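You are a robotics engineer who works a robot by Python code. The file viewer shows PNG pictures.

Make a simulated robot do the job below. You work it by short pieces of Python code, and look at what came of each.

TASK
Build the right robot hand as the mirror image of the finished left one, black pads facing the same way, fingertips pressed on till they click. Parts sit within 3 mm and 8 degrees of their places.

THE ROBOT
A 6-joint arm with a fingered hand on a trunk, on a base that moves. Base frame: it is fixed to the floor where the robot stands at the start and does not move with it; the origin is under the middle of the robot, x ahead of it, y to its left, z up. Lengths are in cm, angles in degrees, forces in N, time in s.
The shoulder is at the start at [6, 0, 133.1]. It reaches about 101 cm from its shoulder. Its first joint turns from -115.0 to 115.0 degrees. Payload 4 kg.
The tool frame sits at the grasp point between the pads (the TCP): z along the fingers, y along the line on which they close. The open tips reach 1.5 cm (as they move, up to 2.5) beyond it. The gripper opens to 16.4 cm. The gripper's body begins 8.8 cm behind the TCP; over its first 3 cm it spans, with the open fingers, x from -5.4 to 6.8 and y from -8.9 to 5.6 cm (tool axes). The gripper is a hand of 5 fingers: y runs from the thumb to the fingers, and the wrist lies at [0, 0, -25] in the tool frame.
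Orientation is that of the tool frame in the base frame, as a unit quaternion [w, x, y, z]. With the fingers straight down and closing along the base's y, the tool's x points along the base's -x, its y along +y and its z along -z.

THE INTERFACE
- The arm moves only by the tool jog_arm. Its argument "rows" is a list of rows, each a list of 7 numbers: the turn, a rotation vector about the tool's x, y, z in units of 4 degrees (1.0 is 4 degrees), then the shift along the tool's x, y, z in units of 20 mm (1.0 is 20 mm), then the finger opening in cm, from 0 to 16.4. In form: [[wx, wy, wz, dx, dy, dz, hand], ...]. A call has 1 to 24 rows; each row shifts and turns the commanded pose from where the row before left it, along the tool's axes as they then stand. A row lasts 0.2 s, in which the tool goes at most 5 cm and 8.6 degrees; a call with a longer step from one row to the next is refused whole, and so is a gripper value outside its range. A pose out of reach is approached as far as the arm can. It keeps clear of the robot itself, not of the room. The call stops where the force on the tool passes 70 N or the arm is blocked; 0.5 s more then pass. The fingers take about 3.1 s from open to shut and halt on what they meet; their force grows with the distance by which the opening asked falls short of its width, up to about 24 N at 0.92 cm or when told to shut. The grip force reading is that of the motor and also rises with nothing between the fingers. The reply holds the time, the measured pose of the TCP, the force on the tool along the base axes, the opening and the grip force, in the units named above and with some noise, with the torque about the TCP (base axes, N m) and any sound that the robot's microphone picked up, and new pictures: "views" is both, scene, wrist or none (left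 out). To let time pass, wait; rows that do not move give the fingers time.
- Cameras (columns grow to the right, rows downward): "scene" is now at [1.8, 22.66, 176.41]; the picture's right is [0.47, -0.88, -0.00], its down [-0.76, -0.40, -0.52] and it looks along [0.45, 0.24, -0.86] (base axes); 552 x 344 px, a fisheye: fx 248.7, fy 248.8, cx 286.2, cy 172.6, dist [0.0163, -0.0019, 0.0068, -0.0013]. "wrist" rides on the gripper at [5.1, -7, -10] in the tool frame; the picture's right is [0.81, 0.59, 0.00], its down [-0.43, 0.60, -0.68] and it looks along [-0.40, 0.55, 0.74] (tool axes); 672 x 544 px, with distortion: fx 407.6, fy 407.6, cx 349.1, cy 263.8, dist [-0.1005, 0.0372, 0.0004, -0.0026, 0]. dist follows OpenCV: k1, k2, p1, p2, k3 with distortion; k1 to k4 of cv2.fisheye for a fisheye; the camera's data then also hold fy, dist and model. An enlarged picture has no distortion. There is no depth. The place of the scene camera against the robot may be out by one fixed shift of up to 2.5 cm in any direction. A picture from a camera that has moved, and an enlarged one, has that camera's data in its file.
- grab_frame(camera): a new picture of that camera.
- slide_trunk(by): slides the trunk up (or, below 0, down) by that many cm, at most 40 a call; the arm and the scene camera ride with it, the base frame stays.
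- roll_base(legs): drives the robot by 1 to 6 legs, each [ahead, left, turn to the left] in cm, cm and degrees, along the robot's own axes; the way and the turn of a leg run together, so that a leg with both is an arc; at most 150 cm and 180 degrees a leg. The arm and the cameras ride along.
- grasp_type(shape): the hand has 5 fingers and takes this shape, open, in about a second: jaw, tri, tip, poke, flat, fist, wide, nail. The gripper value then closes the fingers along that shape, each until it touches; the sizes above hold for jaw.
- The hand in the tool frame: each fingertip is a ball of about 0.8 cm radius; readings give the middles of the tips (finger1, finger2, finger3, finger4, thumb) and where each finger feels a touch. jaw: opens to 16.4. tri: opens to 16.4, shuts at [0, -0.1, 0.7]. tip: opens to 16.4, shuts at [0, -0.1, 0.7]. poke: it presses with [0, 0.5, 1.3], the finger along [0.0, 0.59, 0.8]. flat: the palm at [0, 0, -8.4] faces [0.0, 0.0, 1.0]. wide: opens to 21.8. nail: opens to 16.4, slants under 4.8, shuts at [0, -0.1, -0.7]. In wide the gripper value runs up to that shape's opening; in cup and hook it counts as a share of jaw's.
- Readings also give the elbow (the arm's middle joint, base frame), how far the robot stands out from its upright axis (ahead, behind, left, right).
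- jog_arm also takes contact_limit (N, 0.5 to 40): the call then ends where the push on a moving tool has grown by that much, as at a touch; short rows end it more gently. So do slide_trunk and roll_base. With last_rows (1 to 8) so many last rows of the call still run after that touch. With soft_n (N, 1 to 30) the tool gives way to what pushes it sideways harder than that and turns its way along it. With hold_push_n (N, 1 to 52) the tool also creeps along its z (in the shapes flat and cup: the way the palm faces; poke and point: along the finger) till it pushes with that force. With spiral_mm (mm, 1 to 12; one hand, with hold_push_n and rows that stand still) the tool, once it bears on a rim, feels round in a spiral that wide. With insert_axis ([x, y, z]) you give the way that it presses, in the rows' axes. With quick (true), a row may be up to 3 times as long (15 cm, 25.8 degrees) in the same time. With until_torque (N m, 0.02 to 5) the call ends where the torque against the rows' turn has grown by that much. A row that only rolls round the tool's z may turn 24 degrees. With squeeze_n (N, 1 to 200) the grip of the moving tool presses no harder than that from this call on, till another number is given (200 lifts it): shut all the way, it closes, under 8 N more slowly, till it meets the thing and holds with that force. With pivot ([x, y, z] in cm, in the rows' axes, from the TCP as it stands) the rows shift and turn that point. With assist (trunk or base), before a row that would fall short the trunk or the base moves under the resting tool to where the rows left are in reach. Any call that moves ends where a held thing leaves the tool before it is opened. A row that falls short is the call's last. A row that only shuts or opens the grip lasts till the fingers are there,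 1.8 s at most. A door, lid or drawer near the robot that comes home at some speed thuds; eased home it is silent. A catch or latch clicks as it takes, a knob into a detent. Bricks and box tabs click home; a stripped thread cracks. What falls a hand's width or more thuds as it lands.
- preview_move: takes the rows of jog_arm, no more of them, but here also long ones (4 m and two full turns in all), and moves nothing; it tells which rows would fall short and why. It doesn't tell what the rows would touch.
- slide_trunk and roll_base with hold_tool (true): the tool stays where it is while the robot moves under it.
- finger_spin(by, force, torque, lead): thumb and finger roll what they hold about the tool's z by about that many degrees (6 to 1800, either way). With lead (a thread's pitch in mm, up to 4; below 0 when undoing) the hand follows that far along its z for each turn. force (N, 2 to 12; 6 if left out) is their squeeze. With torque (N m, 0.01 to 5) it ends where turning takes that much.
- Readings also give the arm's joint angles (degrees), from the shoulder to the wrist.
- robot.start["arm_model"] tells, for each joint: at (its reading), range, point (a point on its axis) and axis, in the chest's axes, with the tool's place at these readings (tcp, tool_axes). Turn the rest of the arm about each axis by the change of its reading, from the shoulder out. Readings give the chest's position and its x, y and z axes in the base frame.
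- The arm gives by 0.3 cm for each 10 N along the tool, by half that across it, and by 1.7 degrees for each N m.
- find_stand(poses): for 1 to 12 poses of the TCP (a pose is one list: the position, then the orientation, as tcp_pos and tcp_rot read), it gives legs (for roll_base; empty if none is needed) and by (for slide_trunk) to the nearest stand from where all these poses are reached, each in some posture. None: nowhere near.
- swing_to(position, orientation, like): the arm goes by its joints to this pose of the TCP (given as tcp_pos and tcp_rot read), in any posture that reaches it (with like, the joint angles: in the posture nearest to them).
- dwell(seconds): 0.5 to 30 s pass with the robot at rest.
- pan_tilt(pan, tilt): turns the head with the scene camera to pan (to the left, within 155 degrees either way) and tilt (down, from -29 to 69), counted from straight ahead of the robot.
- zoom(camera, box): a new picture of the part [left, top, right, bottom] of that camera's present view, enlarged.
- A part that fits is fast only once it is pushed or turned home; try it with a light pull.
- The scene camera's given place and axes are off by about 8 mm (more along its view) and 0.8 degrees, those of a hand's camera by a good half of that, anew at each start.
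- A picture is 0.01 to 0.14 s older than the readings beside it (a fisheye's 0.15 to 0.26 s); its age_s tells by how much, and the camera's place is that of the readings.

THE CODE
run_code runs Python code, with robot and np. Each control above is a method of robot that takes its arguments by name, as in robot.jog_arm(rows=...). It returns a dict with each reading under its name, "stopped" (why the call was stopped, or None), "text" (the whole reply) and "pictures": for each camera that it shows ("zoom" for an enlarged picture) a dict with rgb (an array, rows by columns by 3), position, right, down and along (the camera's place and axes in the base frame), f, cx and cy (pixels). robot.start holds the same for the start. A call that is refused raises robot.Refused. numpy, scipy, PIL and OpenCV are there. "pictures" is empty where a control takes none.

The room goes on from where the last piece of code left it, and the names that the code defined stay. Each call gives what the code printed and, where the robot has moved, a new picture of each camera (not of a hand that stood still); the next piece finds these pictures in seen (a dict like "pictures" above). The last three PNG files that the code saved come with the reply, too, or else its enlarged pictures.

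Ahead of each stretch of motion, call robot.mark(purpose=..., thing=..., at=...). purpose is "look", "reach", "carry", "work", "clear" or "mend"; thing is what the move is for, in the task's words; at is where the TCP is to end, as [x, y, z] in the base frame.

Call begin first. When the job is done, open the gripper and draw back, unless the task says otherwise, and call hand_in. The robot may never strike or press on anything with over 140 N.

Request:
begin()

```text
The code runs in /workdir/runs/start0.
t: 0.0
tcp_pos: [47.36, -17.5, 110.53]
tcp_rot: [-0.001, 0.001, 1.0, 0.0]
contact_force: [0.5, -0.6, -0.1]
torque: [0.01, -0.01, 0.0]
width: 16.42
grasp_force: 0.0
shape: jaw
fingertips: [[8.51, -2.79, 0.66], [5.29, 7.35, 0.69], [-5.35, 7.27, 0.77], [-8.6, -2.82, 0.61], [0.03, -8.99, 0.67]]
joint angles: [23.0, 21.2, 0.0, 119.9, 0.0, 39.0, -113.0]
elbow: [20.94, -6.35, 164.75]
trunk travel left (down, up): [-85.9, 13.1]
robot x, y, heading: [0.18, -0.13, 0.2]
stands out: [57.1, 30.8, 30.8, 30.8]
chest position: [0.16, 0.01, 133.0]
chest axes: [[1.0, 0.0, -0.0012], [0.0, 1.0, -0.0002], [0.0012, 0.0002, 1.0]]
head pan, tilt: [28.2, 58.9]
at 0 s; pictures: scene, wrist
```

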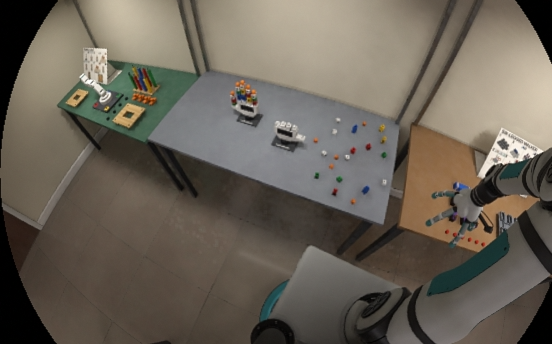

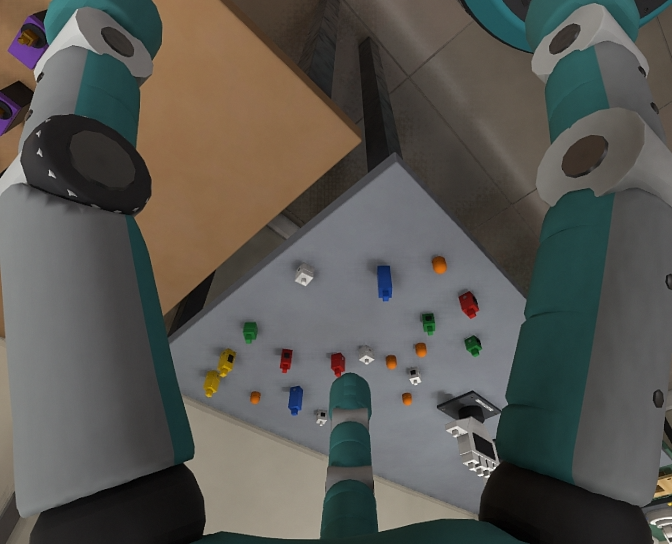

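```python
import numpy as np, cv2
from PIL import Image
print(robot.start.keys())
for k,v in robot.start.items():
    if k not in('pictures','text'): print(k,v)
for c,p in robot.start['pictures'].items():
    print(c,{k:v for k,v in p.items() if k!='rgb'})
r=robot.zoom(camera='scene',box=[220,70,320,160])
print(r['text'])
p=r['pictures']['zoom'];print({k:v for k,v in p.items() if k!='rgb'},p['rgb'].shape)
Image.fromarray(p['rgb']).save('a.png')
r=robot.zoom(camera='scene',box=[300,105,410,215])
Image.fromarray(r['pictures']['zoom']['rgb']).save('b.png')
r=robot.zoom(camera='wrist',box=[190,240,510,500])
Image.fromarray(r['pictures']['zoom']['rgb']).save('c.png')
```

```text
dict_keys(['stopped', 'text', 't', 'tcp_pos', 'tcp_rot', 'contact_force', 'torque', 'width', 'grasp_force', 'shape', 'fingertips', 'joint angles', 'elbow', 'trunk travel left (down, up)', 'robot x, y, heading', 'stands out', 'chest position', 'chest axes', 'head pan, tilt', 'pictures', 'arm_model'])
stopped None
t 0.0
tcp_pos [47.36, -17.5, 110.53]
tcp_rot [-0.001, 0.001, 1.0, 0.0]
contact_force [0.5, -0.6, -0.1]
torque [0.01, -0.01, 0.0]
width 16.42
grasp_force 0.0
shape jaw
fingertips [[8.51, -2.79, 0.66], [5.29, 7.35, 0.69], [-5.35, 7.27, 0.77], [-8.6, -2.82, 0.61], [0.03, -8.99, 0.67]]
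joint angles [23.0, 21.2, 0.0, 119.9, 0.0, 39.0, -113.0]
elbow [20.94, -6.35, 164.75]
trunk travel left (down, up) [-85.9, 13.1]
robot x, y, heading [0.18, -0.13, 0.2]
stands out [57.1, 30.8, 30.8, 30.8]
chest position [0.16, 0.01, 133.0]
chest axes [[1.0, 0.0, -0.0012], [0.0, 1.0, -0.0002], [0.0012, 0.0002, 1.0]]
head pan, tilt [28.2, 58.9]
arm_model {'at': [23.01, 21.18, 0.0, 119.86, -0.01, 38.96, -113.0], 'range': [[-112.0, 112.0], [-18.0, 155.0], [0.0, 0.0], [2.0, 147.0], [-164.0, 164.0], [-81.0, 81.0], [-172.0, 172.0]], 'point': [[5.86, -0.03, -9.96], [5.85, -0.03, 0.04], [9.35, -1.53, 9.91], [20.88, -6.44, 31.54], [31.17, -10.8, 23.94], [47.1, -17.55, 2.58], [47.11, -17.55, -4.42]], 'axis': [[0.0012, 0.0002, -1.0], [0.3909, 0.9204, 0.0007], [0.0, 0.0, 0.0], [0.3909, 0.9204, 0.0007], [0.5796, -0.2456, -0.777], [0.3908, 0.9205, 0.0006], [0.0011, 0.0002, -1.0]], 'slides': [False, False, False, False, False, False, False], 'tcp': [47.13, -17.55, -22.42], 'tool_axes': [[-1.0, 0.0, -0.0011], [0.0, 1.0, 0.0002], [0.0011, 0.0002, -1.0]]}
scene {'position': array([  1.8 ,  22.66, 176.41]), 'right': array([ 4.722e-01, -8.815e-01, -3.000e-04]), 'down': array([-0.7553, -0.4043, -0.5158]), 'along': array([ 0.4546,  0.2438, -0.8567]), 'f': 248.7, 'cx': 286.2, 'cy': 172.6, 'fy': 248.8, 'dist': array([ 0.0163, -0.0019,  0.0068, -0.0013]), 'model': 'fisheye', 'age_s': 0.191}
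wrist {'position': array([ 42.25, -24.58, 120.51]), 'right': array([-0.8099,  0.5866,  0.0013]), 'down': array([0.4324, 0.5955, 0.677 ]), 'along': array([ 0.3963,  0.5488, -0.7361]), 'f': 407.6, 'cx': 349.1, 'cy': 263.8, 'fy': 407.6, 'dist': array([-0.1005,  0.0372,  0.0004, -0.0026,  0.    ]), 'model': 'radial', 'age_s': 0.106}
5.13 times; it has an f, cx and cy of its own
{'position': array([  1.8 ,  22.66, 176.41]), 'right': array([ 4.722e-01, -8.815e-01, -3.000e-04]), 'down': array([-0.7553, -0.4043, -0.5158]), 'along': array([ 0.4546,  0.2438, -0.8567]), 'f': 1274.9, 'cx': 367.6, 'cy': 592.8, 'age_s': 0.191} (552, 552, 3)
at 0 s; pictures: a.png, b.png, c.png
```

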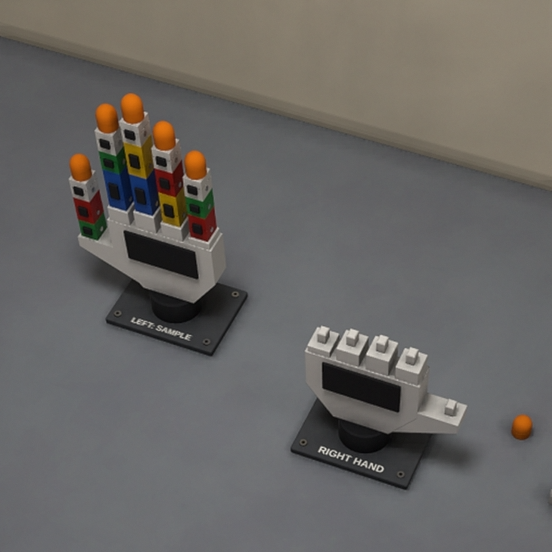

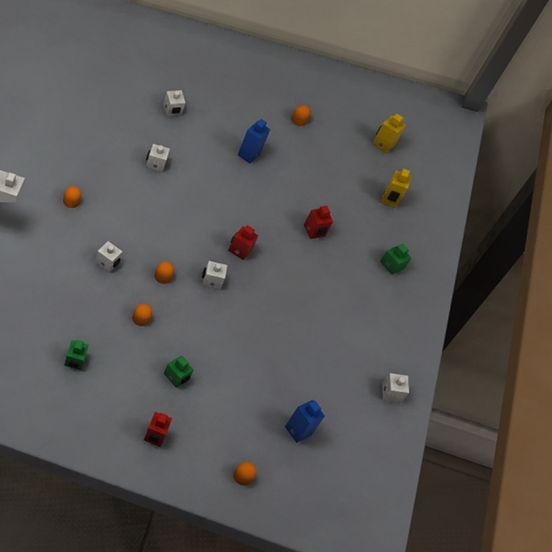

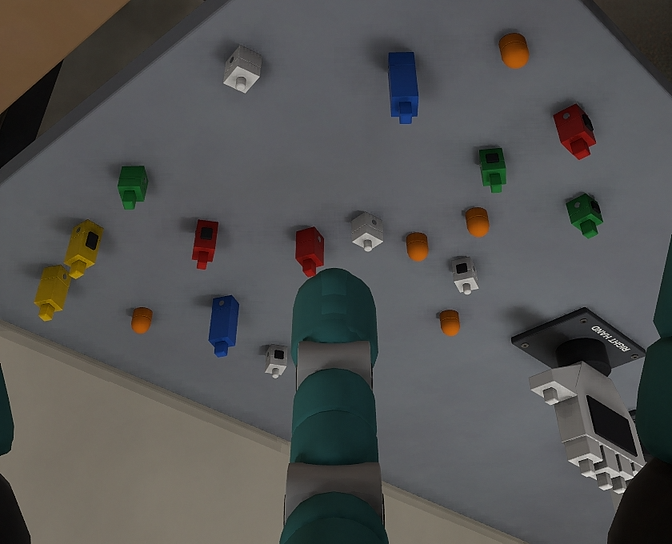

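```python
def save(p,name,scale=1):
    im=Image.fromarray(p['rgb'] if isinstance(p,dict) else p)
    if scale!=1: im=im.resize((int(im.width*scale),int(im.height*scale)),Image.LANCZOS)
    im.save(name)
Z={}
def zoom(cam,box):
    r=robot.zoom(camera=cam,box=[float(b) for b in box]); return r['pictures']['zoom']
Z['s0']=zoom('scene',[222,76,274,128]); save(Z['s0'],'a.png',1.8)
Z['p0']=zoom('scene',[262,108,314,160]); save(Z['p0'],'b.png',1.8)
Z['pw']=zoom('wrist',[420,380,520,490]); save(Z['pw'],'c.png',1.5)
for k in Z: print(k,{a:b for a,b in Z[k].items() if a!='rgb'},Z[k]['rgb'].shape)
```

```text
s0 {'position': array([  1.8 ,  22.66, 176.41]), 'right': array([ 4.722e-01, -8.815e-01, -3.000e-04]), 'down': array([-0.7553, -0.4043, -0.5158]), 'along': array([ 0.4546,  0.2438, -0.8567]), 'f': 2059.2, 'cx': 612.3, 'cy': 892.0, 'age_s': 0.191} (552, 552, 3)
p0 {'position': array([  1.8 ,  22.66, 176.41]), 'right': array([ 4.722e-01, -8.815e-01, -3.000e-04]), 'down': array([-0.7553, -0.4043, -0.5158]), 'along': array([ 0.4546,  0.2438, -0.8567]), 'f': 2059.2, 'cx': 260.1, 'cy': 602.3, 'age_s': 0.191} (552, 552, 3)
pw {'position': array([ 42.25, -24.58, 120.51]), 'right': array([-0.8099,  0.5866,  0.0013]), 'down': array([0.4324, 0.5955, 0.677 ]), 'along': array([ 0.3963,  0.5488, -0.7361]), 'f': 1860.8, 'cx': -237.9, 'cy': -536.7, 'age_s': 0.106} (544, 672, 3)
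at 0 s; pictures: a.png, b.png, c.png
```

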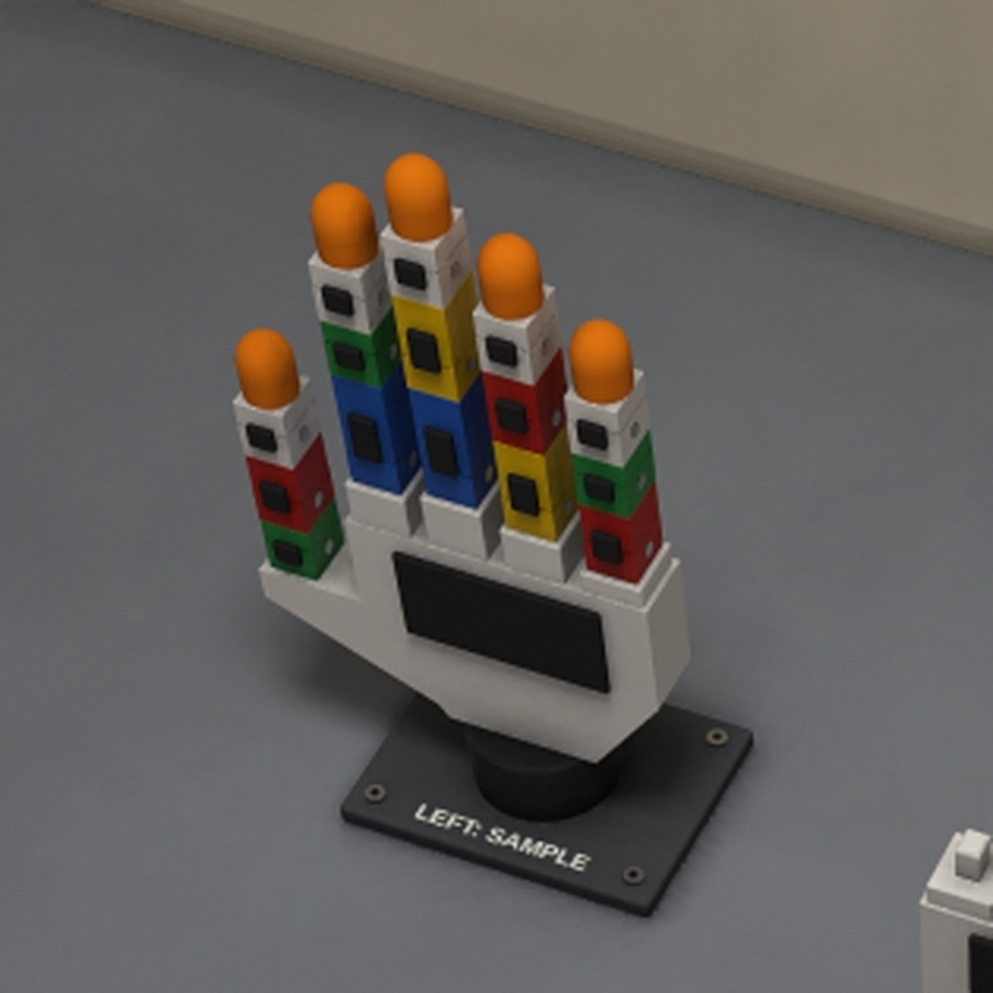

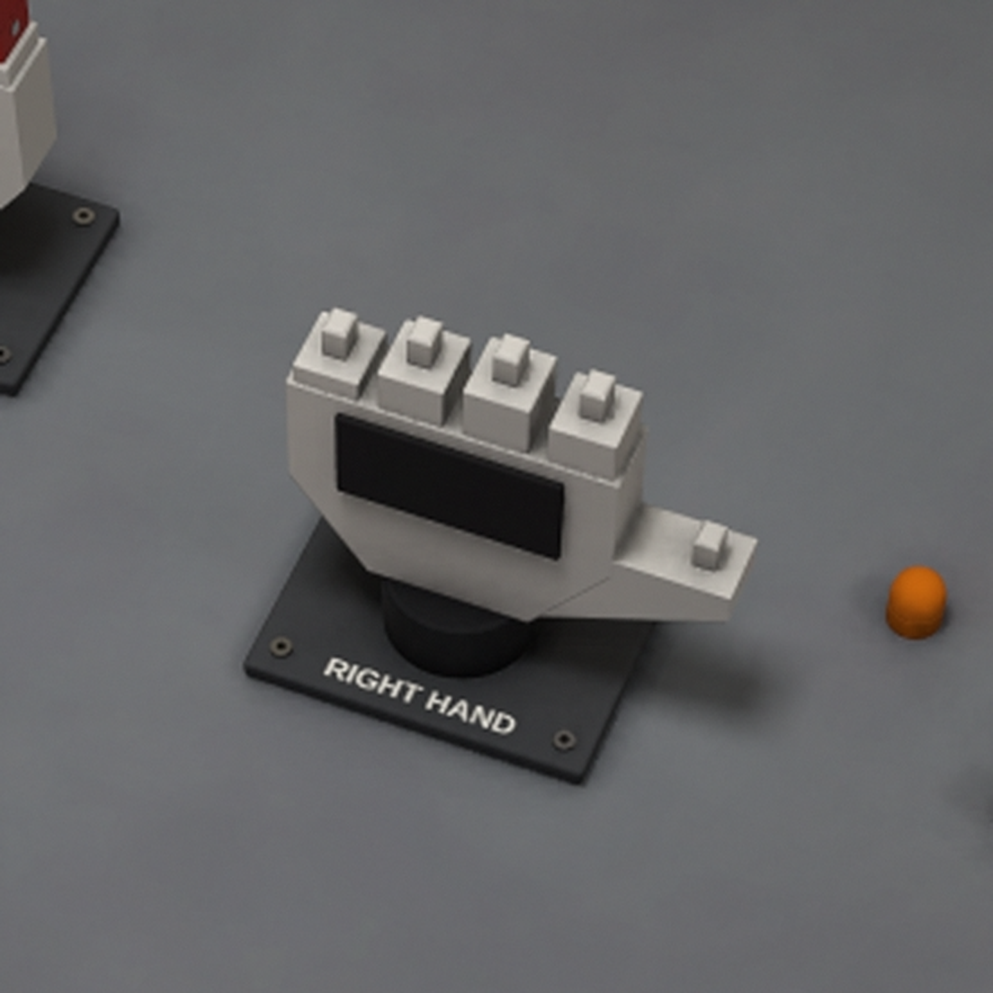

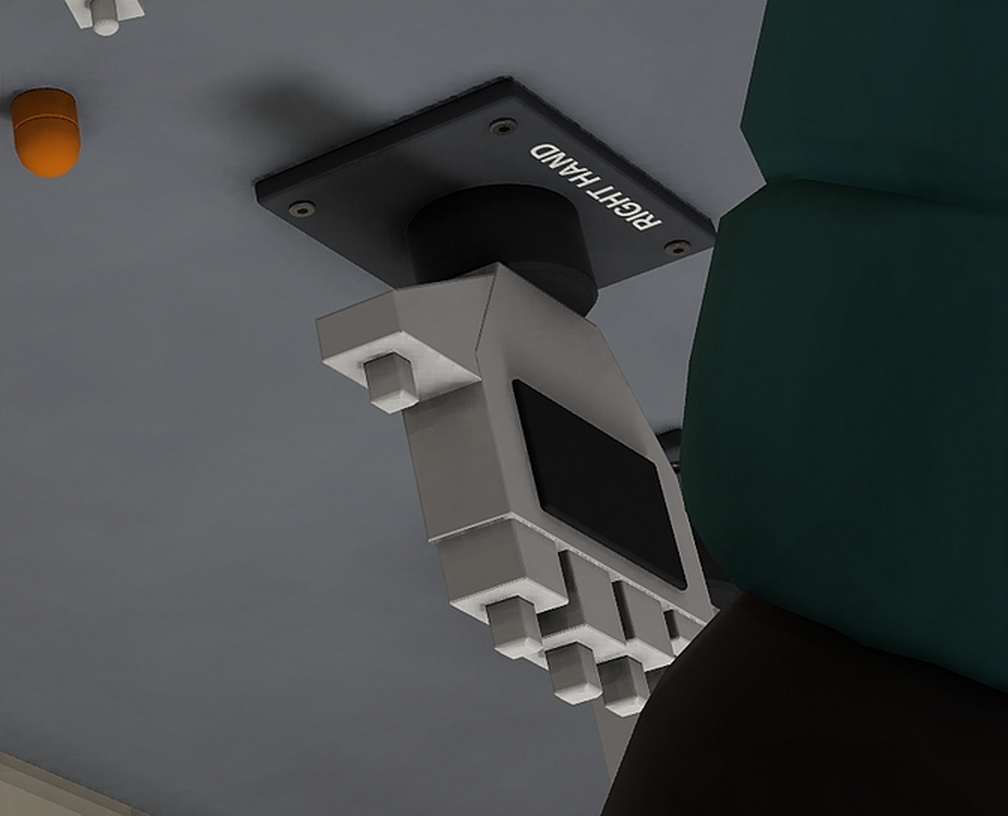

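```python
from scipy.spatial.transform import Rotation as Rot
def camR(p): 
    M=np.stack([p['right'],p['down'],p['along']],1).astype(float)
    U,_,Vt=np.linalg.svd(M); return U@Vt
def Kof(p): return np.array([[p['f'],0,p['cx']],[0,p.get('fy',p['f']),p['cy']],[0,0,1.]])
def ray(p,u,v):
    m=p.get('model')
    pt=np.array([[[u,v]]],float)
    if m=='fisheye': n=cv2.fisheye.undistortPoints(pt,Kof(p),np.array(p['dist'],float))[0,0]
    elif m=='radial': n=cv2.undistortPoints(pt,Kof(p),np.array(p['dist'],float))[0,0]
    else: n=[(u-p['cx'])/p['f'],(v-p['cy'])/p['f']]
    d=camR(p)@np.array([n[0],n[1],1.]); return np.array(p['position'],float),d/np.linalg.norm(d)
def proj(p,X):
    X=np.atleast_2d(np.array(X,float)); c=(X-p['position'])@camR(p)
    m=p.get('model')
    if m=='fisheye': return cv2.fisheye.projectPoints(c[None],np.zeros(3),np.zeros(3),Kof(p),np.array(p['dist'],float))[0][0]
    if m=='radial': return cv2.projectPoints(c,np.zeros(3),np.zeros(3),Kof(p),np.array(p['dist'],float))[0][:,0]
    return np.stack([c[:,0]/c[:,2]*p['f']+p['cx'],c[:,1]/c[:,2]*p['f']+p['cy']],1)
def onz(p,u,v,z):
    o,d=ray(p,u,v); return o+d*(z-o[2])/d[2]
def tri(rays):
    A=np.zeros((3,3));b=np.zeros(3)
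    for o,d in rays:
        M=np.eye(3)-np.outer(d,d);A+=M;b+=M@o
    X=np.linalg.solve(A,b)
    return X,[round(float(np.linalg.norm(np.cross(X-o,d))),2) for o,d in rays]
np.set_printoptions(precision=2,suppress=True,linewidth=160)
S=Z['p0'];W=Z['pw']
pairs={'screwFR':((564,740),(503,126)),'screwFL':((280,646),(678,248)),'thumbpeg':((711,530),(392,400)),'indexpeg':((598,380),(517,647)),'midpeg':((512,344),(577,692)),'ringpeg':((425,326),(626,706)),'thumbFRcorner':((731,598),(401,332)),'thumbBR':((757,540),(323,361))}
for k,(a,b) in pairs.items():
    print(k,tri([ray(S,a[0]/1.8,a[1]/1.8),ray(W,b[0]/1.5,b[1]/1.5)]))
s=robot.start['pictures']['scene'];w=robot.start['pictures']['wrist']
print('corner',tri([ray(s,384,223),ray(w,395,155)]))
```

```text
screwFR (array([67.2 , 54.25, 77.38]), [0.28, 0.28])
screwFL (array([65.81, 64.27, 77.7 ]), [0.4, 0.4])
thumbpeg (array([71.21, 51.32, 85.69]), [0.18, 0.18])
indexpeg (array([70.52, 55.13, 91.29]), [0.18, 0.18])
midpeg (array([70.11, 57.88, 91.79]), [0.22, 0.22])
ringpeg (array([69.76, 60.69, 91.45]), [0.24, 0.24])
thumbFRcorner (array([69.98, 49.92, 84.55]), [0.13, 0.13])
thumbBR (array([72.53, 50.23, 84.54]), [0.09, 0.09])
corner (array([52.96, -0.44, 72.98]), [1.07, 1.07])
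at 0 s; pictures: none, as the robot has not moved
```

```python
zt=76.3
for n,(u,v) in {'FR':(384,223),'BR':(399,120),'FL':(151,140),'BL':(206,71),'woodFL':(398,226),'woodBL':(412,126),'greenFR':(149,140)}.items(): print(n,onz(s,u,v,zt))
Z['parts']=zoom('scene',[300,105,410,215])
P0={'w1':(175,108),'w2':(157,163),'w3':(109,261),'w4':(214,280),'w5':(395,393),'b1':(250,153),'b2':(300,430),'y1':(385,144),'y2':(393,198),'r1':(317,229),'r2':(241,248),'r3':(157,436),'g1':(395,263),'g2':(178,376),'g3':(76,360),'o1':(301,118),'o2':(72,199),'o3':(164,274),'o4':(143,316),'o5':(244,476)}
for k,(u,v) in P0.items(): print(k,onz(Z['parts'],u,v,zt+0.3))
print('sample',onz(Z['s0'],375/1.8,793/1.8,77.2),onz(Z['s0'],633/1.8,875/1.8,77.2),onz(Z['s0'],716/1.8,737/1.8,77.2))
print('right',onz(S,280/1.8,646/1.8,77.2),onz(S,564/1.8,740/1.8,77.2))
save(s,'a.png',2)
```

```text
FR [52.4   0.59 76.3 ]
BR [118.57   9.36  76.3 ]
FL [ 37.57 129.73  76.3 ]
BL [101.88 140.41  76.3 ]
woodFL [53.95 -6.14 76.3 ]
woodBL [118.45   0.69  76.3 ]
greenFR [ 36.97 131.03  76.3 ]
w1 [97.09 41.32 76.6 ]
w2 [88.09 39.96 76.6 ]
w3 [72.61 39.29 76.6 ]
w4 [75.69 28.18 76.6 ]
w5 [71.28  6.8  76.6 ]
b1 [94.65 30.91 76.6 ]
b2 [62.62 14.02 76.6 ]
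y1 [103.49  17.32  76.6 ]
y2 [96.01 14.19 76.6 ]
r1 [87.66 20.46 76.6 ]
r2 [81.15 27.07 76.6 ]
r3 [55.21 26.44 76.6 ]
g1 [87.23 11.42 76.6 ]
g2 [62.64 27.16 76.6 ]
g3 [59.4  37.26 76.6 ]
o1 [102.73  27.39  76.6 ]
o2 [78.56 46.49 76.6 ]
o3 [73.86 33.28 76.6 ]
o4 [67.73 33.2  76.6 ]
o5 [55.19 17.25 76.6 ]
sample [72.19 90.09 77.2 ] [73.24 79.83 77.2 ] [80.33 80.69 77.2 ]
right [66.62 64.6  77.2 ] [67.66 54.37 77.2 ]
at 0 s; pictures: a.png
```

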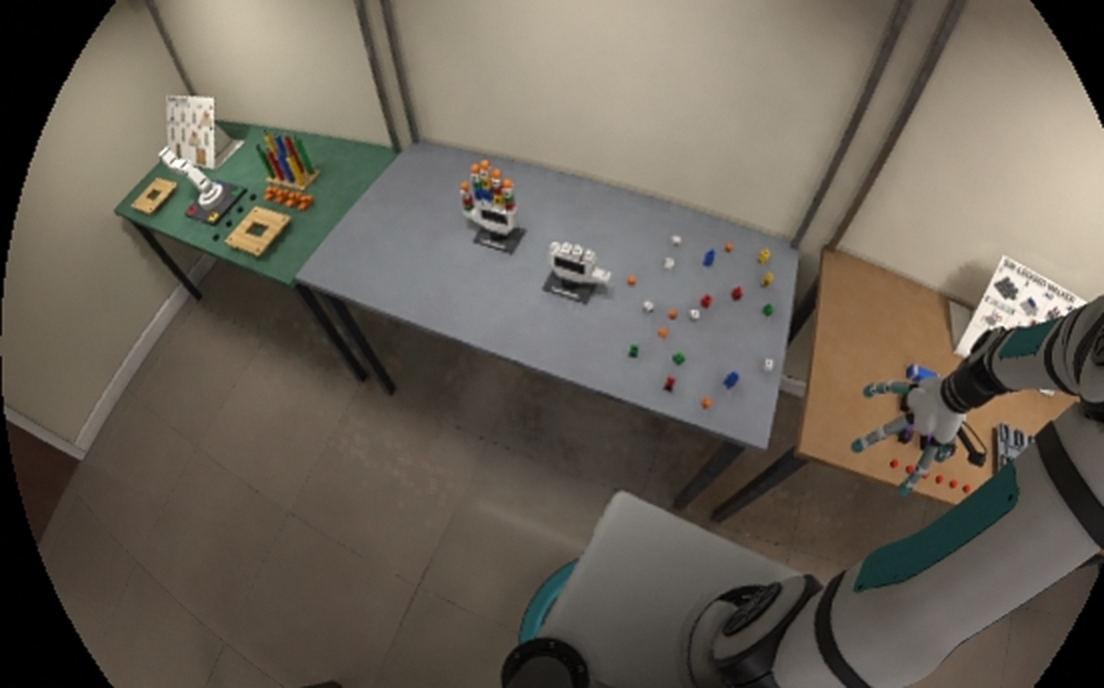

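```python
PP={k:onz(Z['parts'],u,v,zt+0.3) for k,(u,v) in P0.items()}
V0s={};V0w={}
def zoom_at(cam,pic,X,half):
    u,v=proj(pic,X)[0]; H,Wd=pic['rgb'].shape[:2]
    hx=half; hy=half*(H/Wd if cam=='wrist' else 1)
    u=min(max(u,hx),Wd-hx); v=min(max(v,hy),H-hy)
    return zoom(cam,[u-hx,v-hy,u+hx,v+hy])
def crop(p,X,r,out=200):
    u,v=proj(p,X)[0]
    M=np.array([[out/(2*r),0,out/2-u*out/(2*r)],[0,out/(2*r),out/2-v*out/(2*r)]])
    return cv2.warpAffine(p['rgb'],M,(out,out),flags=cv2.INTER_CUBIC)
def sheet(ims,labels,cols=5):
    ims=[im.copy() for im in ims]
    for im,l in zip(ims,labels): cv2.putText(im,l,(3,16),cv2.FONT_HERSHEY_SIMPLEX,0.55,(255,255,255),1,cv2.LINE_AA)
    while len(ims)%cols: ims.append(np.zeros_like(ims[0]))
    return np.vstack([np.hstack(ims[i:i+cols]) for i in range(0,len(ims),cols)])
for k,X in PP.items():
    Xc=X+[0,0,1.5]
    V0s[k]=zoom_at('scene',s,Xc,30); V0w[k]=zoom_at('wrist',w,Xc,56)
ks=list(PP)
def rad(p,X,cm): return cm*p['f']/((np.array(X)-p['position'])@p['along'])
save(sheet([crop(V0s[k],PP[k]+[0,0,1.5],rad(V0s[k],PP[k],4),220) for k in ks],ks),'a.png')
save(sheet([crop(V0w[k],PP[k]+[0,0,1.5],rad(V0w[k],PP[k],4.5),220) for k in ks],ks),'b.png')
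def quat_yaw(h):
    # tool z down, tool y at heading h (deg)
    a=np.radians(h); y=np.array([np.cos(a),np.sin(a),0]); z=np.array([0,0,-1.]); x=np.cross(y,z)
    return np.stack([x,y,z],1)
def toq(R):
    q=Rot.from_matrix(R).as_quat(); return [float(q[3]),float(q[0]),float(q[1]),float(q[2])]
def fromq(q): return Rot.from_quat([q[1],q[2],q[3],q[0]]).as_matrix()
q=toq(quat_yaw(6))
poses=[[103.5,17.3,79]+q,[102.7,27.4,78]+q,[55,17,78]+q,[55,26,78]+q,[70,63,92]+q,[70,58,108]+q,[71,7,78]+q]
print(robot.find_stand(poses=poses))
print(robot.find_stand(poses=poses[2:]))
```

```text
{'stopped': None, 'text': 'legs: [[37.5, 37.5, 0.0]]\nby: 0.0', 'legs': [[37.5, 37.5, 0.0]], 'by': 0.0, 'pictures': {}}
{'stopped': None, 'text': 'legs: [[22.5, 22.5, 0.0]]\nby: 0.0', 'legs': [[22.5, 22.5, 0.0]], 'by': 0.0, 'pictures': {}}
at 0 s; pictures: scene, wrist, a.png, b.png
```

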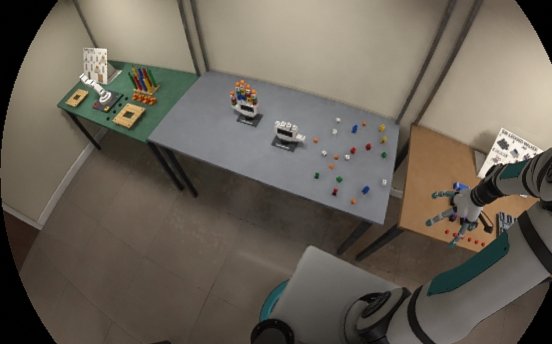

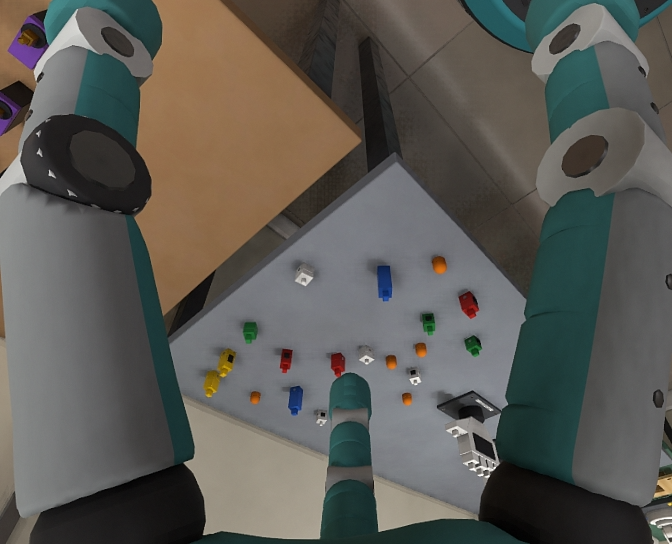

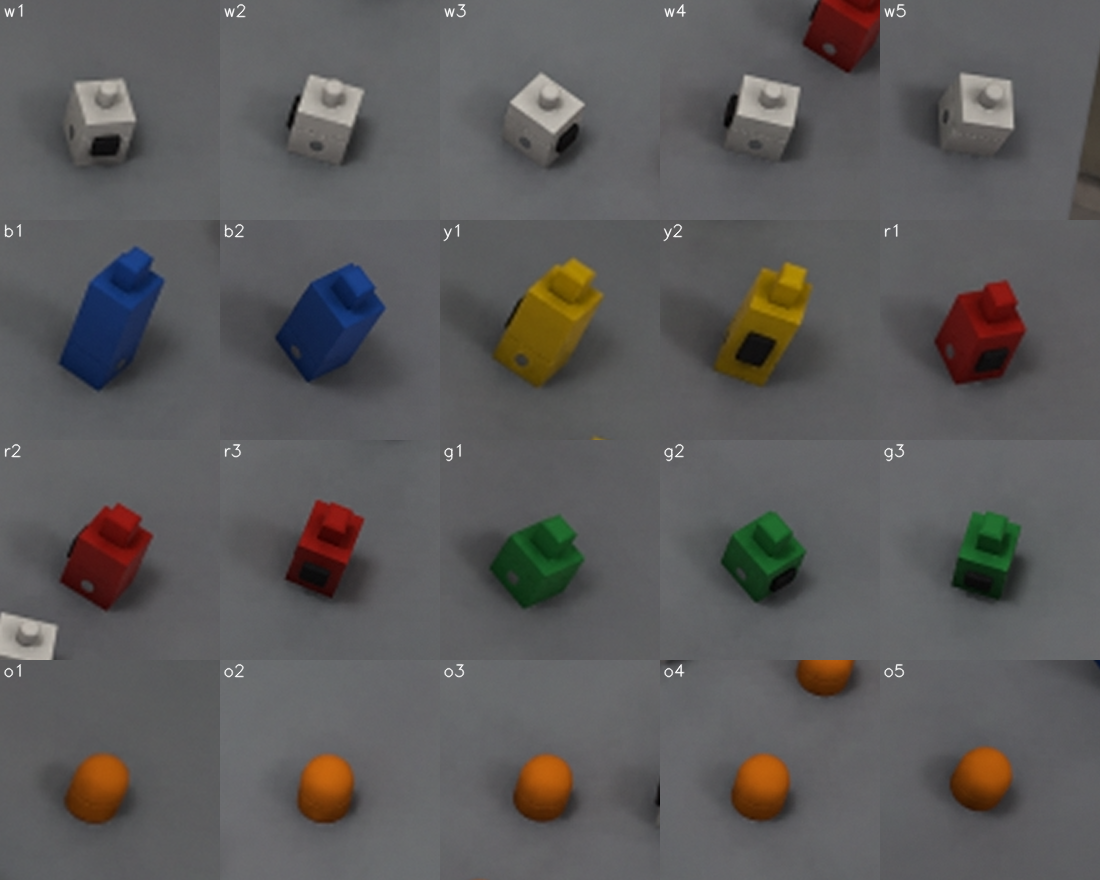

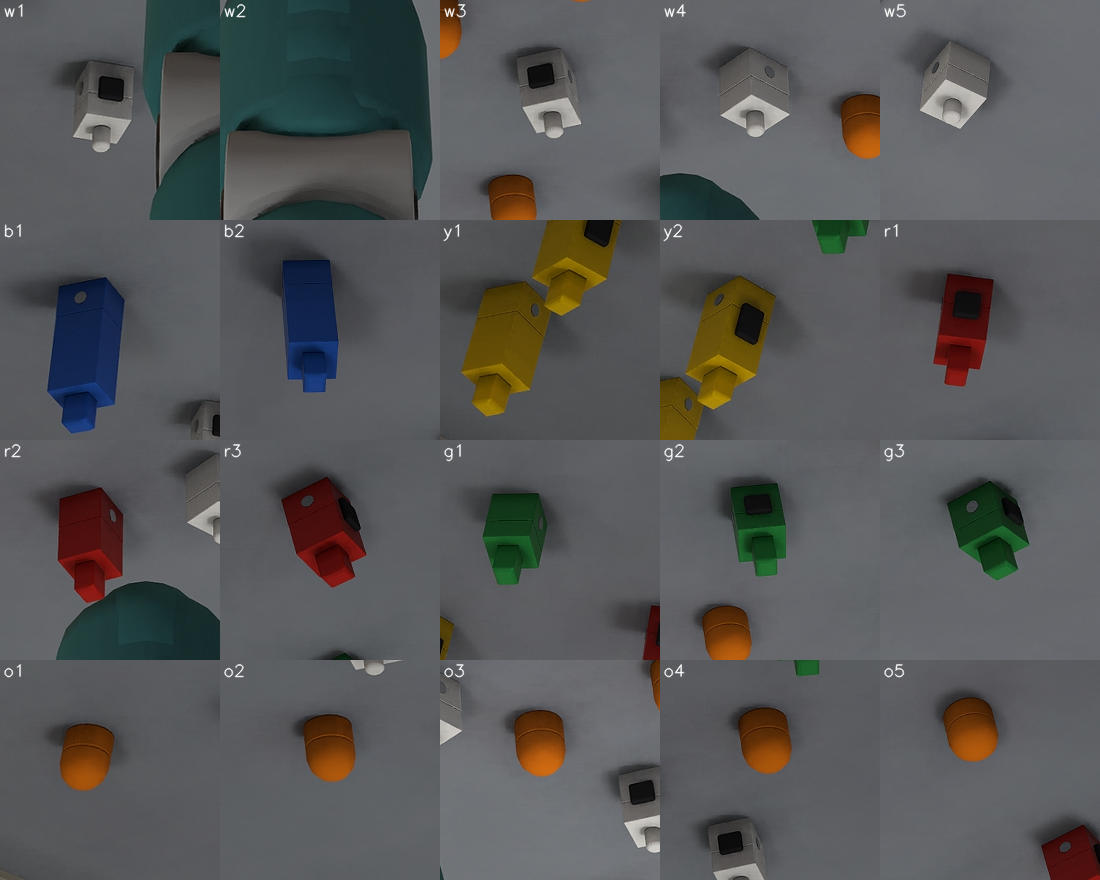

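```python
AM=robot.start['arm_model']
JI=[0,1,3,4,5,6]
def fk_chest(q):
    R=np.eye(3);t=np.zeros(3)
    for i in range(7):
        ax=np.array(AM['axis'][i],float)
        if np.linalg.norm(ax)<0.5: continue
        ax/=np.linalg.norm(ax);pt=np.array(AM['point'][i])
        Ri=Rot.from_rotvec(ax*np.radians(q[i]-AM['at'][i])).as_matrix()
        t=R@(pt-Ri@pt)+t;R=R@Ri
    return R@np.array(AM['tcp'])+t, R@np.array(AM['tool_axes']).T
print(fk_chest(robot.start['joint angles']))
for z in (100,110,115,120,125): print(z,onz(s,311,246,z),onz(s,282,300,z),onz(s,400,290,z))
for z in (10,20,30): print('ring',z,onz(s,262,310,z),onz(s,285,281,z),onz(w,530,50,z),onz(w,465,5,z))
print('legs',onz(s,340,252,0),onz(s,359,258,0),onz(s,196,196,0),onz(w,365,40,0))
save(zoom('scene',[220,200,440,344]),'a.png',1.7)
save(zoom('wrist',[420,0,672,200]),'b.png')
```

```text
(array([ 47.08, -17.52, -22.46]), array([[-1., -0., -0.],
       [-0.,  1.,  0.],
       [ 0.,  0., -1.]]))
100 [ 22.39  24.92 100.  ] [  3.36  24.92 100.  ] [ 21.33  -7.32 100.  ]
110 [ 19.7   24.62 110.  ] [  3.16  24.63 110.  ] [ 18.77  -3.39 110.  ]
115 [ 18.35  24.48 115.  ] [  3.06  24.48 115.  ] [ 17.5   -1.43 115.  ]
120 [ 17.    24.33 120.  ] [  2.96  24.33 120.  ] [ 16.22   0.53 120.  ]
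125 [ 15.66  24.18 125.  ] [  2.85  24.18 125.  ] [ 14.94   2.49 125.  ]
ring 10 [-6.81 35.53 10.  ] [17.25 31.88 10.  ] [20.41 24.82 10.  ] [29.8   6.01 10.  ]
ring 20 [-6.29 34.75 20.  ] [16.32 31.33 20.  ] [22.39 20.35 20.  ] [30.93  3.24 20.  ]
ring 30 [-5.78 33.98 30.  ] [15.39 30.77 30.  ] [24.36 15.88 30.  ] [32.05  0.47 30.  ]
legs [54.7   6.91  0.  ] [56.62 -7.82  0.  ] [ 40.86 127.4    0.  ] [55.01  0.84  0.  ]
at 0 s; pictures: a.png, b.png
```

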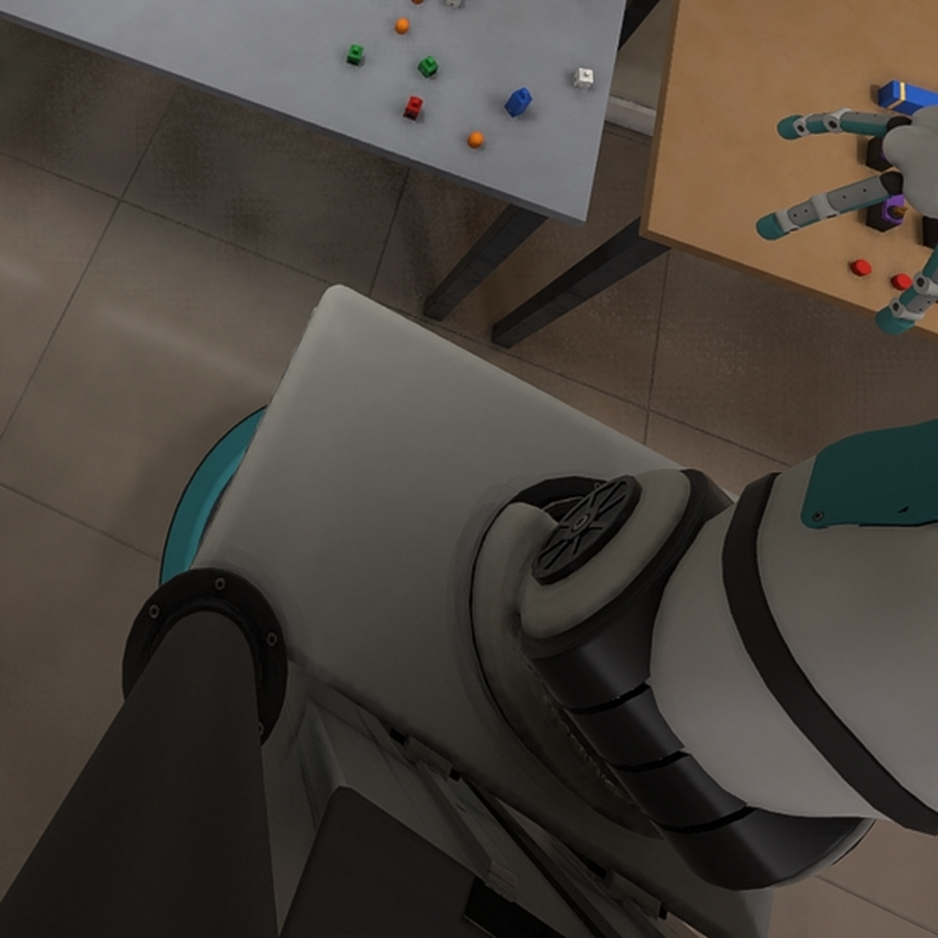

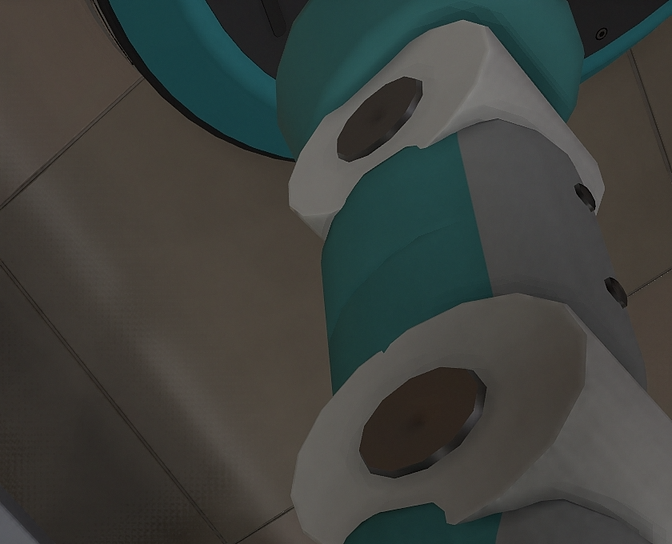

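```python
L1=np.linalg.norm(np.array(AM['point'][3])-AM['point'][1]);L2=np.linalg.norm(np.array(AM['point'][5])-AM['point'][3])
print(L1,L2)
def ik_down(P,h,base,zs):
    bx,by,bh=base; a=np.radians(bh)
    sh=np.array([bx+5.85*np.cos(a),by+5.85*np.sin(a),zs])
    d=np.array(P)+[0,0,25]-sh; r=np.hypot(d[0],d[1]); D=np.hypot(r,d[2])
    az=np.degrees(np.arctan2(d[1],d[0])); j1=-(az-bh)
    c=(D*D-L1*L1-L2*L2)/(2*L1*L2)
    if c>1: return None,D,r
    j4=np.degrees(np.arccos(c)); al=np.degrees(np.arccos((L1*L1+D*D-L2*L2)/(2*L1*D)))
    j2=np.degrees(np.arctan2(r,d[2]))-al; j6=180-j2-j4
    j7=((az-h)+180)%360-180
    return np.array([j1,j2,j4,j6,j7]),D,r
print(ik_down([47.36,-17.5,110.53],90,(0.16,0,0),133.05))
tests={'y1':[103.5,17.3,79],'y1up':[103.5,17.3,86],'o1':[102.7,27.4,77.5],'r3':[55.2,26.4,78],'o5':[55.2,17.2,77.5],'g3':[59.4,37.3,78],'g3up':[59.4,37.3,95],'little':[69.5,63.5,92],'top':[70,58,108]}
for base,zs in (((27,35,0),121),((28,36,4),122),((29,37,0),123),((30,38,0),125)):
    print(base,zs,'leg dist',np.hypot(base[0]-55,base[1]-4))
    for k,P in tests.items(): print('  ',k,*ik_down(P,6,base,zs))
```

```text
35.48575770643767 40.61529391743953
(array([  22.94,   27.59,  107.91,   44.5 , -112.94]), np.float64(44.96913274680756), np.float64(44.90069598569715))
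(27, 35, 0) 121 leg dist 41.773197148410844
   y1 [ 14.06  91.74  21.34  66.92 -20.06] 74.79112581048638 72.83345728441017
   y1up [ 14.06  81.77  30.02  68.21 -20.06] 73.51674979213921 72.83345728441017
   o1 [  6.21  86.2   34.69  59.11 -12.21] 72.65695080307182 70.2622409264037
   r3 [ 21.05  50.73 134.25  -4.98 -27.05] 29.95801228386156 23.947494649754077
   o5 [ 38.53  51.47 127.39   1.15 -44.53] 34.038397435837076 28.572058028780496
   g3 [ -4.95  50.42 130.57  -0.99  -1.05] 32.15886347494264 26.649437142273754
   g3up [ -4.95  11.91 139.68  28.42  -1.05] 26.66819266467077 26.649437142273754
   little [-37.87  37.51 104.82  37.67  31.87] 46.59906114934076 46.427066459124894
   top [-31.76  15.78 107.27  56.95  25.76] 45.3113948141083 43.69350638252783
(28, 36, 4) 122 leg dist 41.86884283091664
   y1 [ 19.34  91.17  24.    64.83 -21.34] 74.44613028958229 72.23729172036741
   y1up [ 19.34  81.27  32.53  66.21 -21.34] 73.07000968313513 72.23729172036741
   o1 [ 11.45  85.76  37.24  57.   -13.45] 72.13653992327016 69.45092074336776
   r3 [ 29.1   53.04 133.69  -6.74 -31.1 ] 30.291793670501814 23.592218288585197
   o5 [ 45.96  53.49 126.22   0.3  -47.96] 34.722202559890576 28.729450927751326
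   g3 [  2.    52.65 131.06  -3.71  -4.  ] 31.86418715815449 25.579804988504065
   g3up [  2.    12.93 141.33  25.74  -4.  ] 25.657872539435093 25.579804988504065
   little [-33.22  37.23 107.73  35.04  31.22] 45.0656313610402 44.7873992320292
   top [-26.84  14.51 110.59  54.9   24.84] 43.532335216027455 42.11964161006815
(29, 37, 0) 123 leg dist 42.01190307520001
   y1 [ 16.01  90.12  27.66  62.22 -22.01] 73.9047528918134 71.4206727775649
   y1up [ 16.01  80.36  35.86  63.78 -22.01] 72.42176813638287 71.4206727775649
   o1 [  8.05  85.23  40.03  54.74 -14.05] 71.52644615804702 68.52577982044421
   r3 [ 27.51  55.45 133.45  -8.9  -33.51] 30.43817504384913 22.94520647106929
   o5 [ 44.22  55.49 125.71  -1.19 -50.22] 35.02017275799764 28.393000898108678
   g3 [ -0.7   54.98 131.39  -6.37  -5.3 ] 31.666899121953826 24.551832925466073
   g3up [ -0.7   14.21 142.83  22.95  -5.3 ] 24.734439552979566 24.551832925466073
   little [-37.41  37.54 109.66  32.8   31.41] 44.03262994643858 43.62192682585216
   top [-30.86  13.88 113.13  52.99  24.86] 42.14881374368679 40.94535993247587
(30, 38, 0) 125 leg dist 42.20189569201838
   y1 [ 17.01  91.39  28.33  60.27 -23.01] 73.79710360169972 70.74611296742741
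   y1up [ 17.01  81.23  37.33  61.45 -23.01] 72.11804559193213 70.74611296742741
   o1 [  9.01  86.5   40.9   52.6  -15.01] 71.32694091295377 67.68517193595655
   r3 [ 30.94  59.91 131.66 -11.57 -36.94] 31.51162483909708 22.56064050509205
   o5 [ 47.07  59.41 123.61  -3.02 -53.07] 36.23965369591713 28.408845453485082
   g3 [  1.7   59.51 130.44  -9.95  -7.7 ] 32.23495773225086 23.560401100151072
   g3up [  1.7   18.35 143.89  17.76  -7.7 ] 24.085109507743574 23.560401100151072
   little [-37.15  39.25 111.62  29.13  31.15] 42.97176398520312 42.22052226109952
   top [-30.36  14.21 116.33  49.46  24.36] 40.376013919157494 39.57552905521289
at 0 s; pictures: none, as the robot has not moved
```

```python
def rows_between(P0_,R0_,way,hand):
    rows=[];P=np.array(P0_,float);R=R0_
    for i,(Pn,Rn) in enumerate(way):
        d=R.T@(np.array(Pn,float)-P); wv=np.degrees(Rot.from_matrix(R.T@Rn).as_rotvec())
        h=hand[i] if hasattr(hand,'__len__') else hand
        rows.append([*(wv/4).tolist(),*(d/2).tolist(),float(h)]);P=np.array(Pn,float);R=Rn
    return rows
Pc=np.array(robot.start['tcp_pos']);Rc=fromq(robot.start['tcp_rot'])
def test(base,dz,P,h):
    bx,by,bh=base; Rz=Rot.from_euler('z',-bh,degrees=True).as_matrix()
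    Pl=Rz@(np.array(P)-[bx,by,dz])
    way=[(np.array([50,-5,100.]),quat_yaw(30)),(Pl,quat_yaw(h-bh))]
    r=robot.preview_move(rows=rows_between(Pc,Rc,way,5))
    return r['text'].replace('\n',' | ')
for base,dz in (((30.5,34,0),0),((29,34,0),-4),((28,34,0),-8)):
    print(base,dz)
    for k,P,h in (('y1',[103.5,17.3,79],-90),('y1up',[103.5,17.3,85],-90),('o1',[102.7,27.4,77.5],0),('r3',[55.2,26.4,78],20),('r3up',[55.2,26.4,84],20),('o5',[55.2,17.2,77.5],0),('g3',[59.4,37.3,84],20),('top',[70,58,110],6)):
        print('  ',k,test(base,dz,P,h))
```

```text
(30.5, 34, 0) 0
   y1 every row is in reach | fingertips at the last pose, as now bent (base frame): [[81.5, -13.9, 78.4], [78.3, -24.0, 78.4], [67.7, -24.0, 78.4], [64.5, -13.9, 78.4], [72.9, -7.7, 78.4]]
   y1up every row is in reach | fingertips at the last pose, as now bent (base frame): [[81.4, -13.9, 84.4], [78.3, -24.0, 84.4], [67.7, -24.0, 84.4], [64.4, -13.9, 84.4], [72.9, -7.7, 84.4]]
   o1 every row is in reach | fingertips at the last pose, as now bent (base frame): [[69.3, 1.9, 76.9], [79.4, -1.3, 76.9], [79.5, -11.9, 76.9], [69.4, -15.1, 76.9], [63.1, -6.6, 76.9]]
   r3 every row is in reach | fingertips at the last pose, as now bent (base frame): [[19.1, -0.6, 77.3], [29.7, -0.2, 77.3], [33.3, -10.1, 77.3], [24.9, -16.6, 77.3], [16.2, -10.8, 77.3]]
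   r3up every row is in reach | fingertips at the last pose, as now bent (base frame): [[19.1, -0.6, 83.3], [29.7, -0.2, 83.3], [33.3, -10.1, 83.3], [24.9, -16.6, 83.3], [16.2, -10.8, 83.3]]
   o5 every row is in reach | fingertips at the last pose, as now bent (base frame): [[21.8, -8.4, 76.8], [32.0, -11.6, 76.8], [32.0, -22.2, 76.8], [21.9, -25.4, 76.8], [15.7, -16.9, 76.8]]
   g3 every row is in reach | fingertips at the last pose, as now bent (base frame): [[23.3, 10.3, 83.3], [33.8, 10.7, 83.3], [37.5, 0.8, 83.3], [29.1, -5.7, 83.3], [20.4, 0.2, 83.3]]
   top every row is in reach | fingertips at the last pose, as now bent (base frame): [[35.6, 32.1, 109.3], [46.0, 30.0, 109.3], [47.1, 19.5, 109.3], [37.4, 15.2, 109.3], [30.4, 23.0, 109.3]]
(29, 34, 0) -4
   y1 every row is in reach | fingertips at the last pose, as now bent (base frame): [[82.9, -13.8, 82.4], [79.8, -24.0, 82.4], [69.2, -24.0, 82.4], [65.9, -13.9, 82.4], [74.4, -7.7, 82.4]]
   y1up every row is in reach | fingertips at the last pose, as now bent (base frame): [[82.9, -13.8, 88.4], [79.8, -24.0, 88.4], [69.2, -24.0, 88.4], [65.9, -13.9, 88.4], [74.4, -7.7, 88.4]]
   o1 every row is in reach | fingertips at the last pose, as now bent (base frame): [[70.8, 1.9, 80.9], [80.9, -1.3, 80.9], [80.9, -11.9, 80.9], [70.8, -15.1, 80.9], [64.6, -6.6, 80.9]]
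   r3 every row is in reach | fingertips at the last pose, as now bent (base frame): [[20.6, -0.6, 81.3], [31.2, -0.2, 81.3], [34.8, -10.1, 81.3], [26.4, -16.6, 81.3], [17.7, -10.8, 81.3]]
   r3up every row is in reach | fingertips at the last pose, as now bent (base frame): [[20.6, -0.6, 87.3], [31.2, -0.2, 87.3], [34.8, -10.1, 87.3], [26.4, -16.6, 87.3], [17.7, -10.8, 87.3]]
   o5 every row is in reach | fingertips at the last pose, as now bent (base frame): [[23.3, -8.4, 80.8], [33.4, -11.5, 80.8], [33.5, -22.1, 80.8], [23.4, -25.4, 80.8], [17.2, -16.9, 80.8]]
   g3 every row is in reach | fingertips at the last pose, as now bent (base frame): [[24.8, 10.3, 87.3], [35.3, 10.7, 87.3], [39.0, 0.8, 87.3], [30.6, -5.7, 87.3], [21.9, 0.2, 87.3]]
   top every row is in reach | fingertips at the last pose, as now bent (base frame): [[37.1, 32.1, 113.3], [47.5, 30.0, 113.3], [48.6, 19.5, 113.3], [38.9, 15.2, 113.3], [31.9, 23.0, 113.3]]
(28, 34, 0) -8
   y1 every row is in reach | fingertips at the last pose, as now bent (base frame): [[83.9, -13.8, 86.4], [80.8, -24.0, 86.4], [70.2, -24.0, 86.4], [66.9, -13.9, 86.4], [75.4, -7.7, 86.4]]
   y1up every row is in reach | fingertips at the last pose, as now bent (base frame): [[83.9, -13.8, 92.4], [80.7, -24.0, 92.4], [70.1, -24.0, 92.4], [66.9, -13.9, 92.4], [75.4, -7.7, 92.4]]
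   o1 every row is in reach | fingertips at the last pose, as now bent (base frame): [[71.8, 1.9, 84.9], [81.9, -1.3, 84.9], [81.9, -11.9, 84.9], [71.8, -15.1, 84.9], [65.6, -6.6, 84.9]]
   r3 every row is in reach | fingertips at the last pose, as now bent (base frame): [[21.6, -0.6, 85.3], [32.2, -0.2, 85.3], [35.8, -10.1, 85.3], [27.4, -16.6, 85.3], [18.7, -10.8, 85.3]]
   r3up would fall short: row 2 (row 2: joint 3 at its end (1 is at the shoulder); short by 3.4 cm and 1.0 degrees; the last pose is in reach with the trunk moved by 5.0 cm; with assist the robot looks for a place from which the rows are in reach) | fingertips at the last pose, as now bent (base frame): [[21.6, -0.6, 91.3], [32.1, -0.2, 91.3], [35.8, -10.1, 91.3], [27.4, -16.6, 91.3], [18.7, -10.8, 91.3]]
   o5 every row is in reach | fingertips at the last pose, as now bent (base frame): [[24.3, -8.4, 84.8], [34.4, -11.5, 84.8], [34.5, -22.1, 84.8], [24.4, -25.4, 84.8], [18.1, -16.9, 84.8]]
   g3 every row is in reach | fingertips at the last pose, as now bent (base frame): [[25.7, 10.3, 91.3], [36.3, 10.7, 91.3], [40.0, 0.8, 91.3], [31.6, -5.7, 91.3], [22.8, 0.2, 91.3]]
   top every row is in reach | fingertips at the last pose, as now bent (base frame): [[38.1, 32.1, 117.3], [48.5, 30.0, 117.3], [49.6, 19.5, 117.3], [39.9, 15.2, 117.3], [32.9, 23.0, 117.3]]
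at 0 s; pictures: scene, wrist
```

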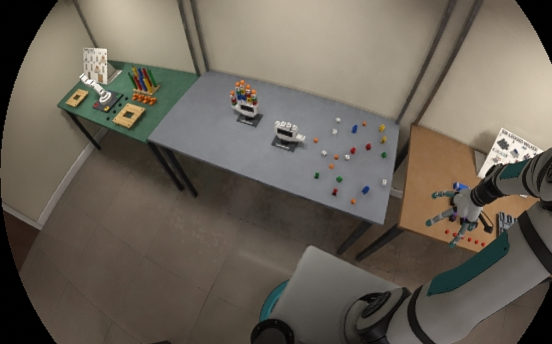

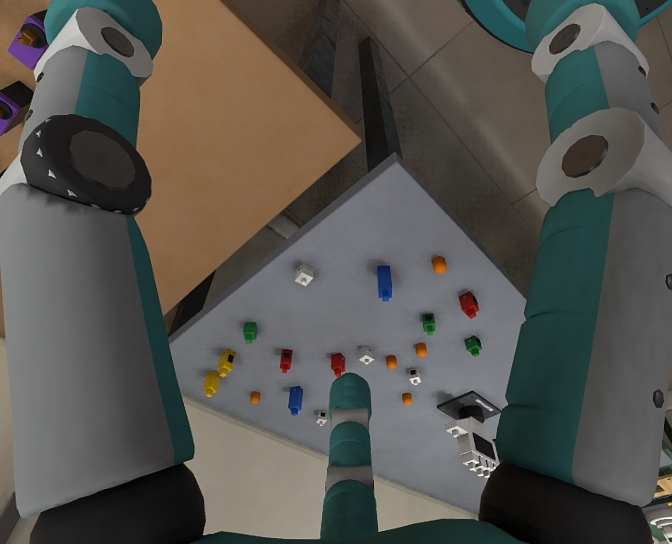

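```python
robot.mark(purpose='reach',thing='the loose finger parts on the grey table',at=[77.9,17.5,110.5])
r=robot.roll_base(legs=[[30.5,35,0]],contact_limit=15) if False else robot.roll_base(legs=[[30.5,35,0]])
print(r['text'])
r=robot.grasp_type(shape='tri')
print(r['text'])
```

```text
t: 2.9
tcp_pos: [77.76, 17.35, 110.69]
tcp_rot: [-0.001, 0.001, 1.0, 0.0]
contact_force: [0.2, 0.8, 0.9]
torque: [0.0, 0.01, 0.02]
width: 16.42
grasp_force: 0.0
shape: jaw
fingertips: [[8.51, -2.79, 0.66], [5.29, 7.35, 0.69], [-5.35, 7.27, 0.77], [-8.6, -2.82, 0.61], [0.03, -8.99, 0.67]]
joint angles: [23.1, 21.1, 0.0, 119.9, -0.1, 39.0, -113.0]
elbow: [51.24, 28.44, 164.65]
trunk travel left (down, up): [-85.9, 13.1]
robot x, y, heading: [30.46, 34.77, -0.1]
stands out: [57.0, 33.2, 30.8, 30.8]
chest position: [30.58, 34.98, 133.01]
chest axes: [[1.0, -0.0033, -0.0006], [0.0033, 1.0, 0.0004], [0.0006, -0.0004, 1.0]]
head pan, tilt: [28.2, 58.9]
t: 3.8
tcp_pos: [77.88, 17.45, 110.53]
tcp_rot: [-0.001, 0.001, 1.0, 0.0]
contact_force: [-0.3, 0.2, -0.8]
torque: [-0.03, 0.0, -0.01]
width: 16.42
grasp_force: 0.0
shape: tri
fingertips: [[10.8, -3.67, -0.58], [5.29, 7.35, 0.69], [-5.35, 7.27, 0.77], [-10.8, -3.53, -0.55], [0.03, -8.99, 0.67]]
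joint angles: [23.0, 21.2, 0.0, 119.7, -0.1, 39.1, -112.9]
elbow: [51.71, 28.61, 164.48]
trunk travel left (down, up): [-85.9, 13.1]
robot x, y, heading: [30.46, 34.78, -0.1]
stands out: [59.5, 33.2, 30.8, 30.8]
chest position: [30.76, 35.0, 133.04]
chest axes: [[1.0, -0.0032, -0.0012], [0.0032, 1.0, -0.0002], [0.0012, 0.0002, 1.0]]
head pan, tilt: [28.2, 58.9]
at 4 s; pictures: scene, wrist
```

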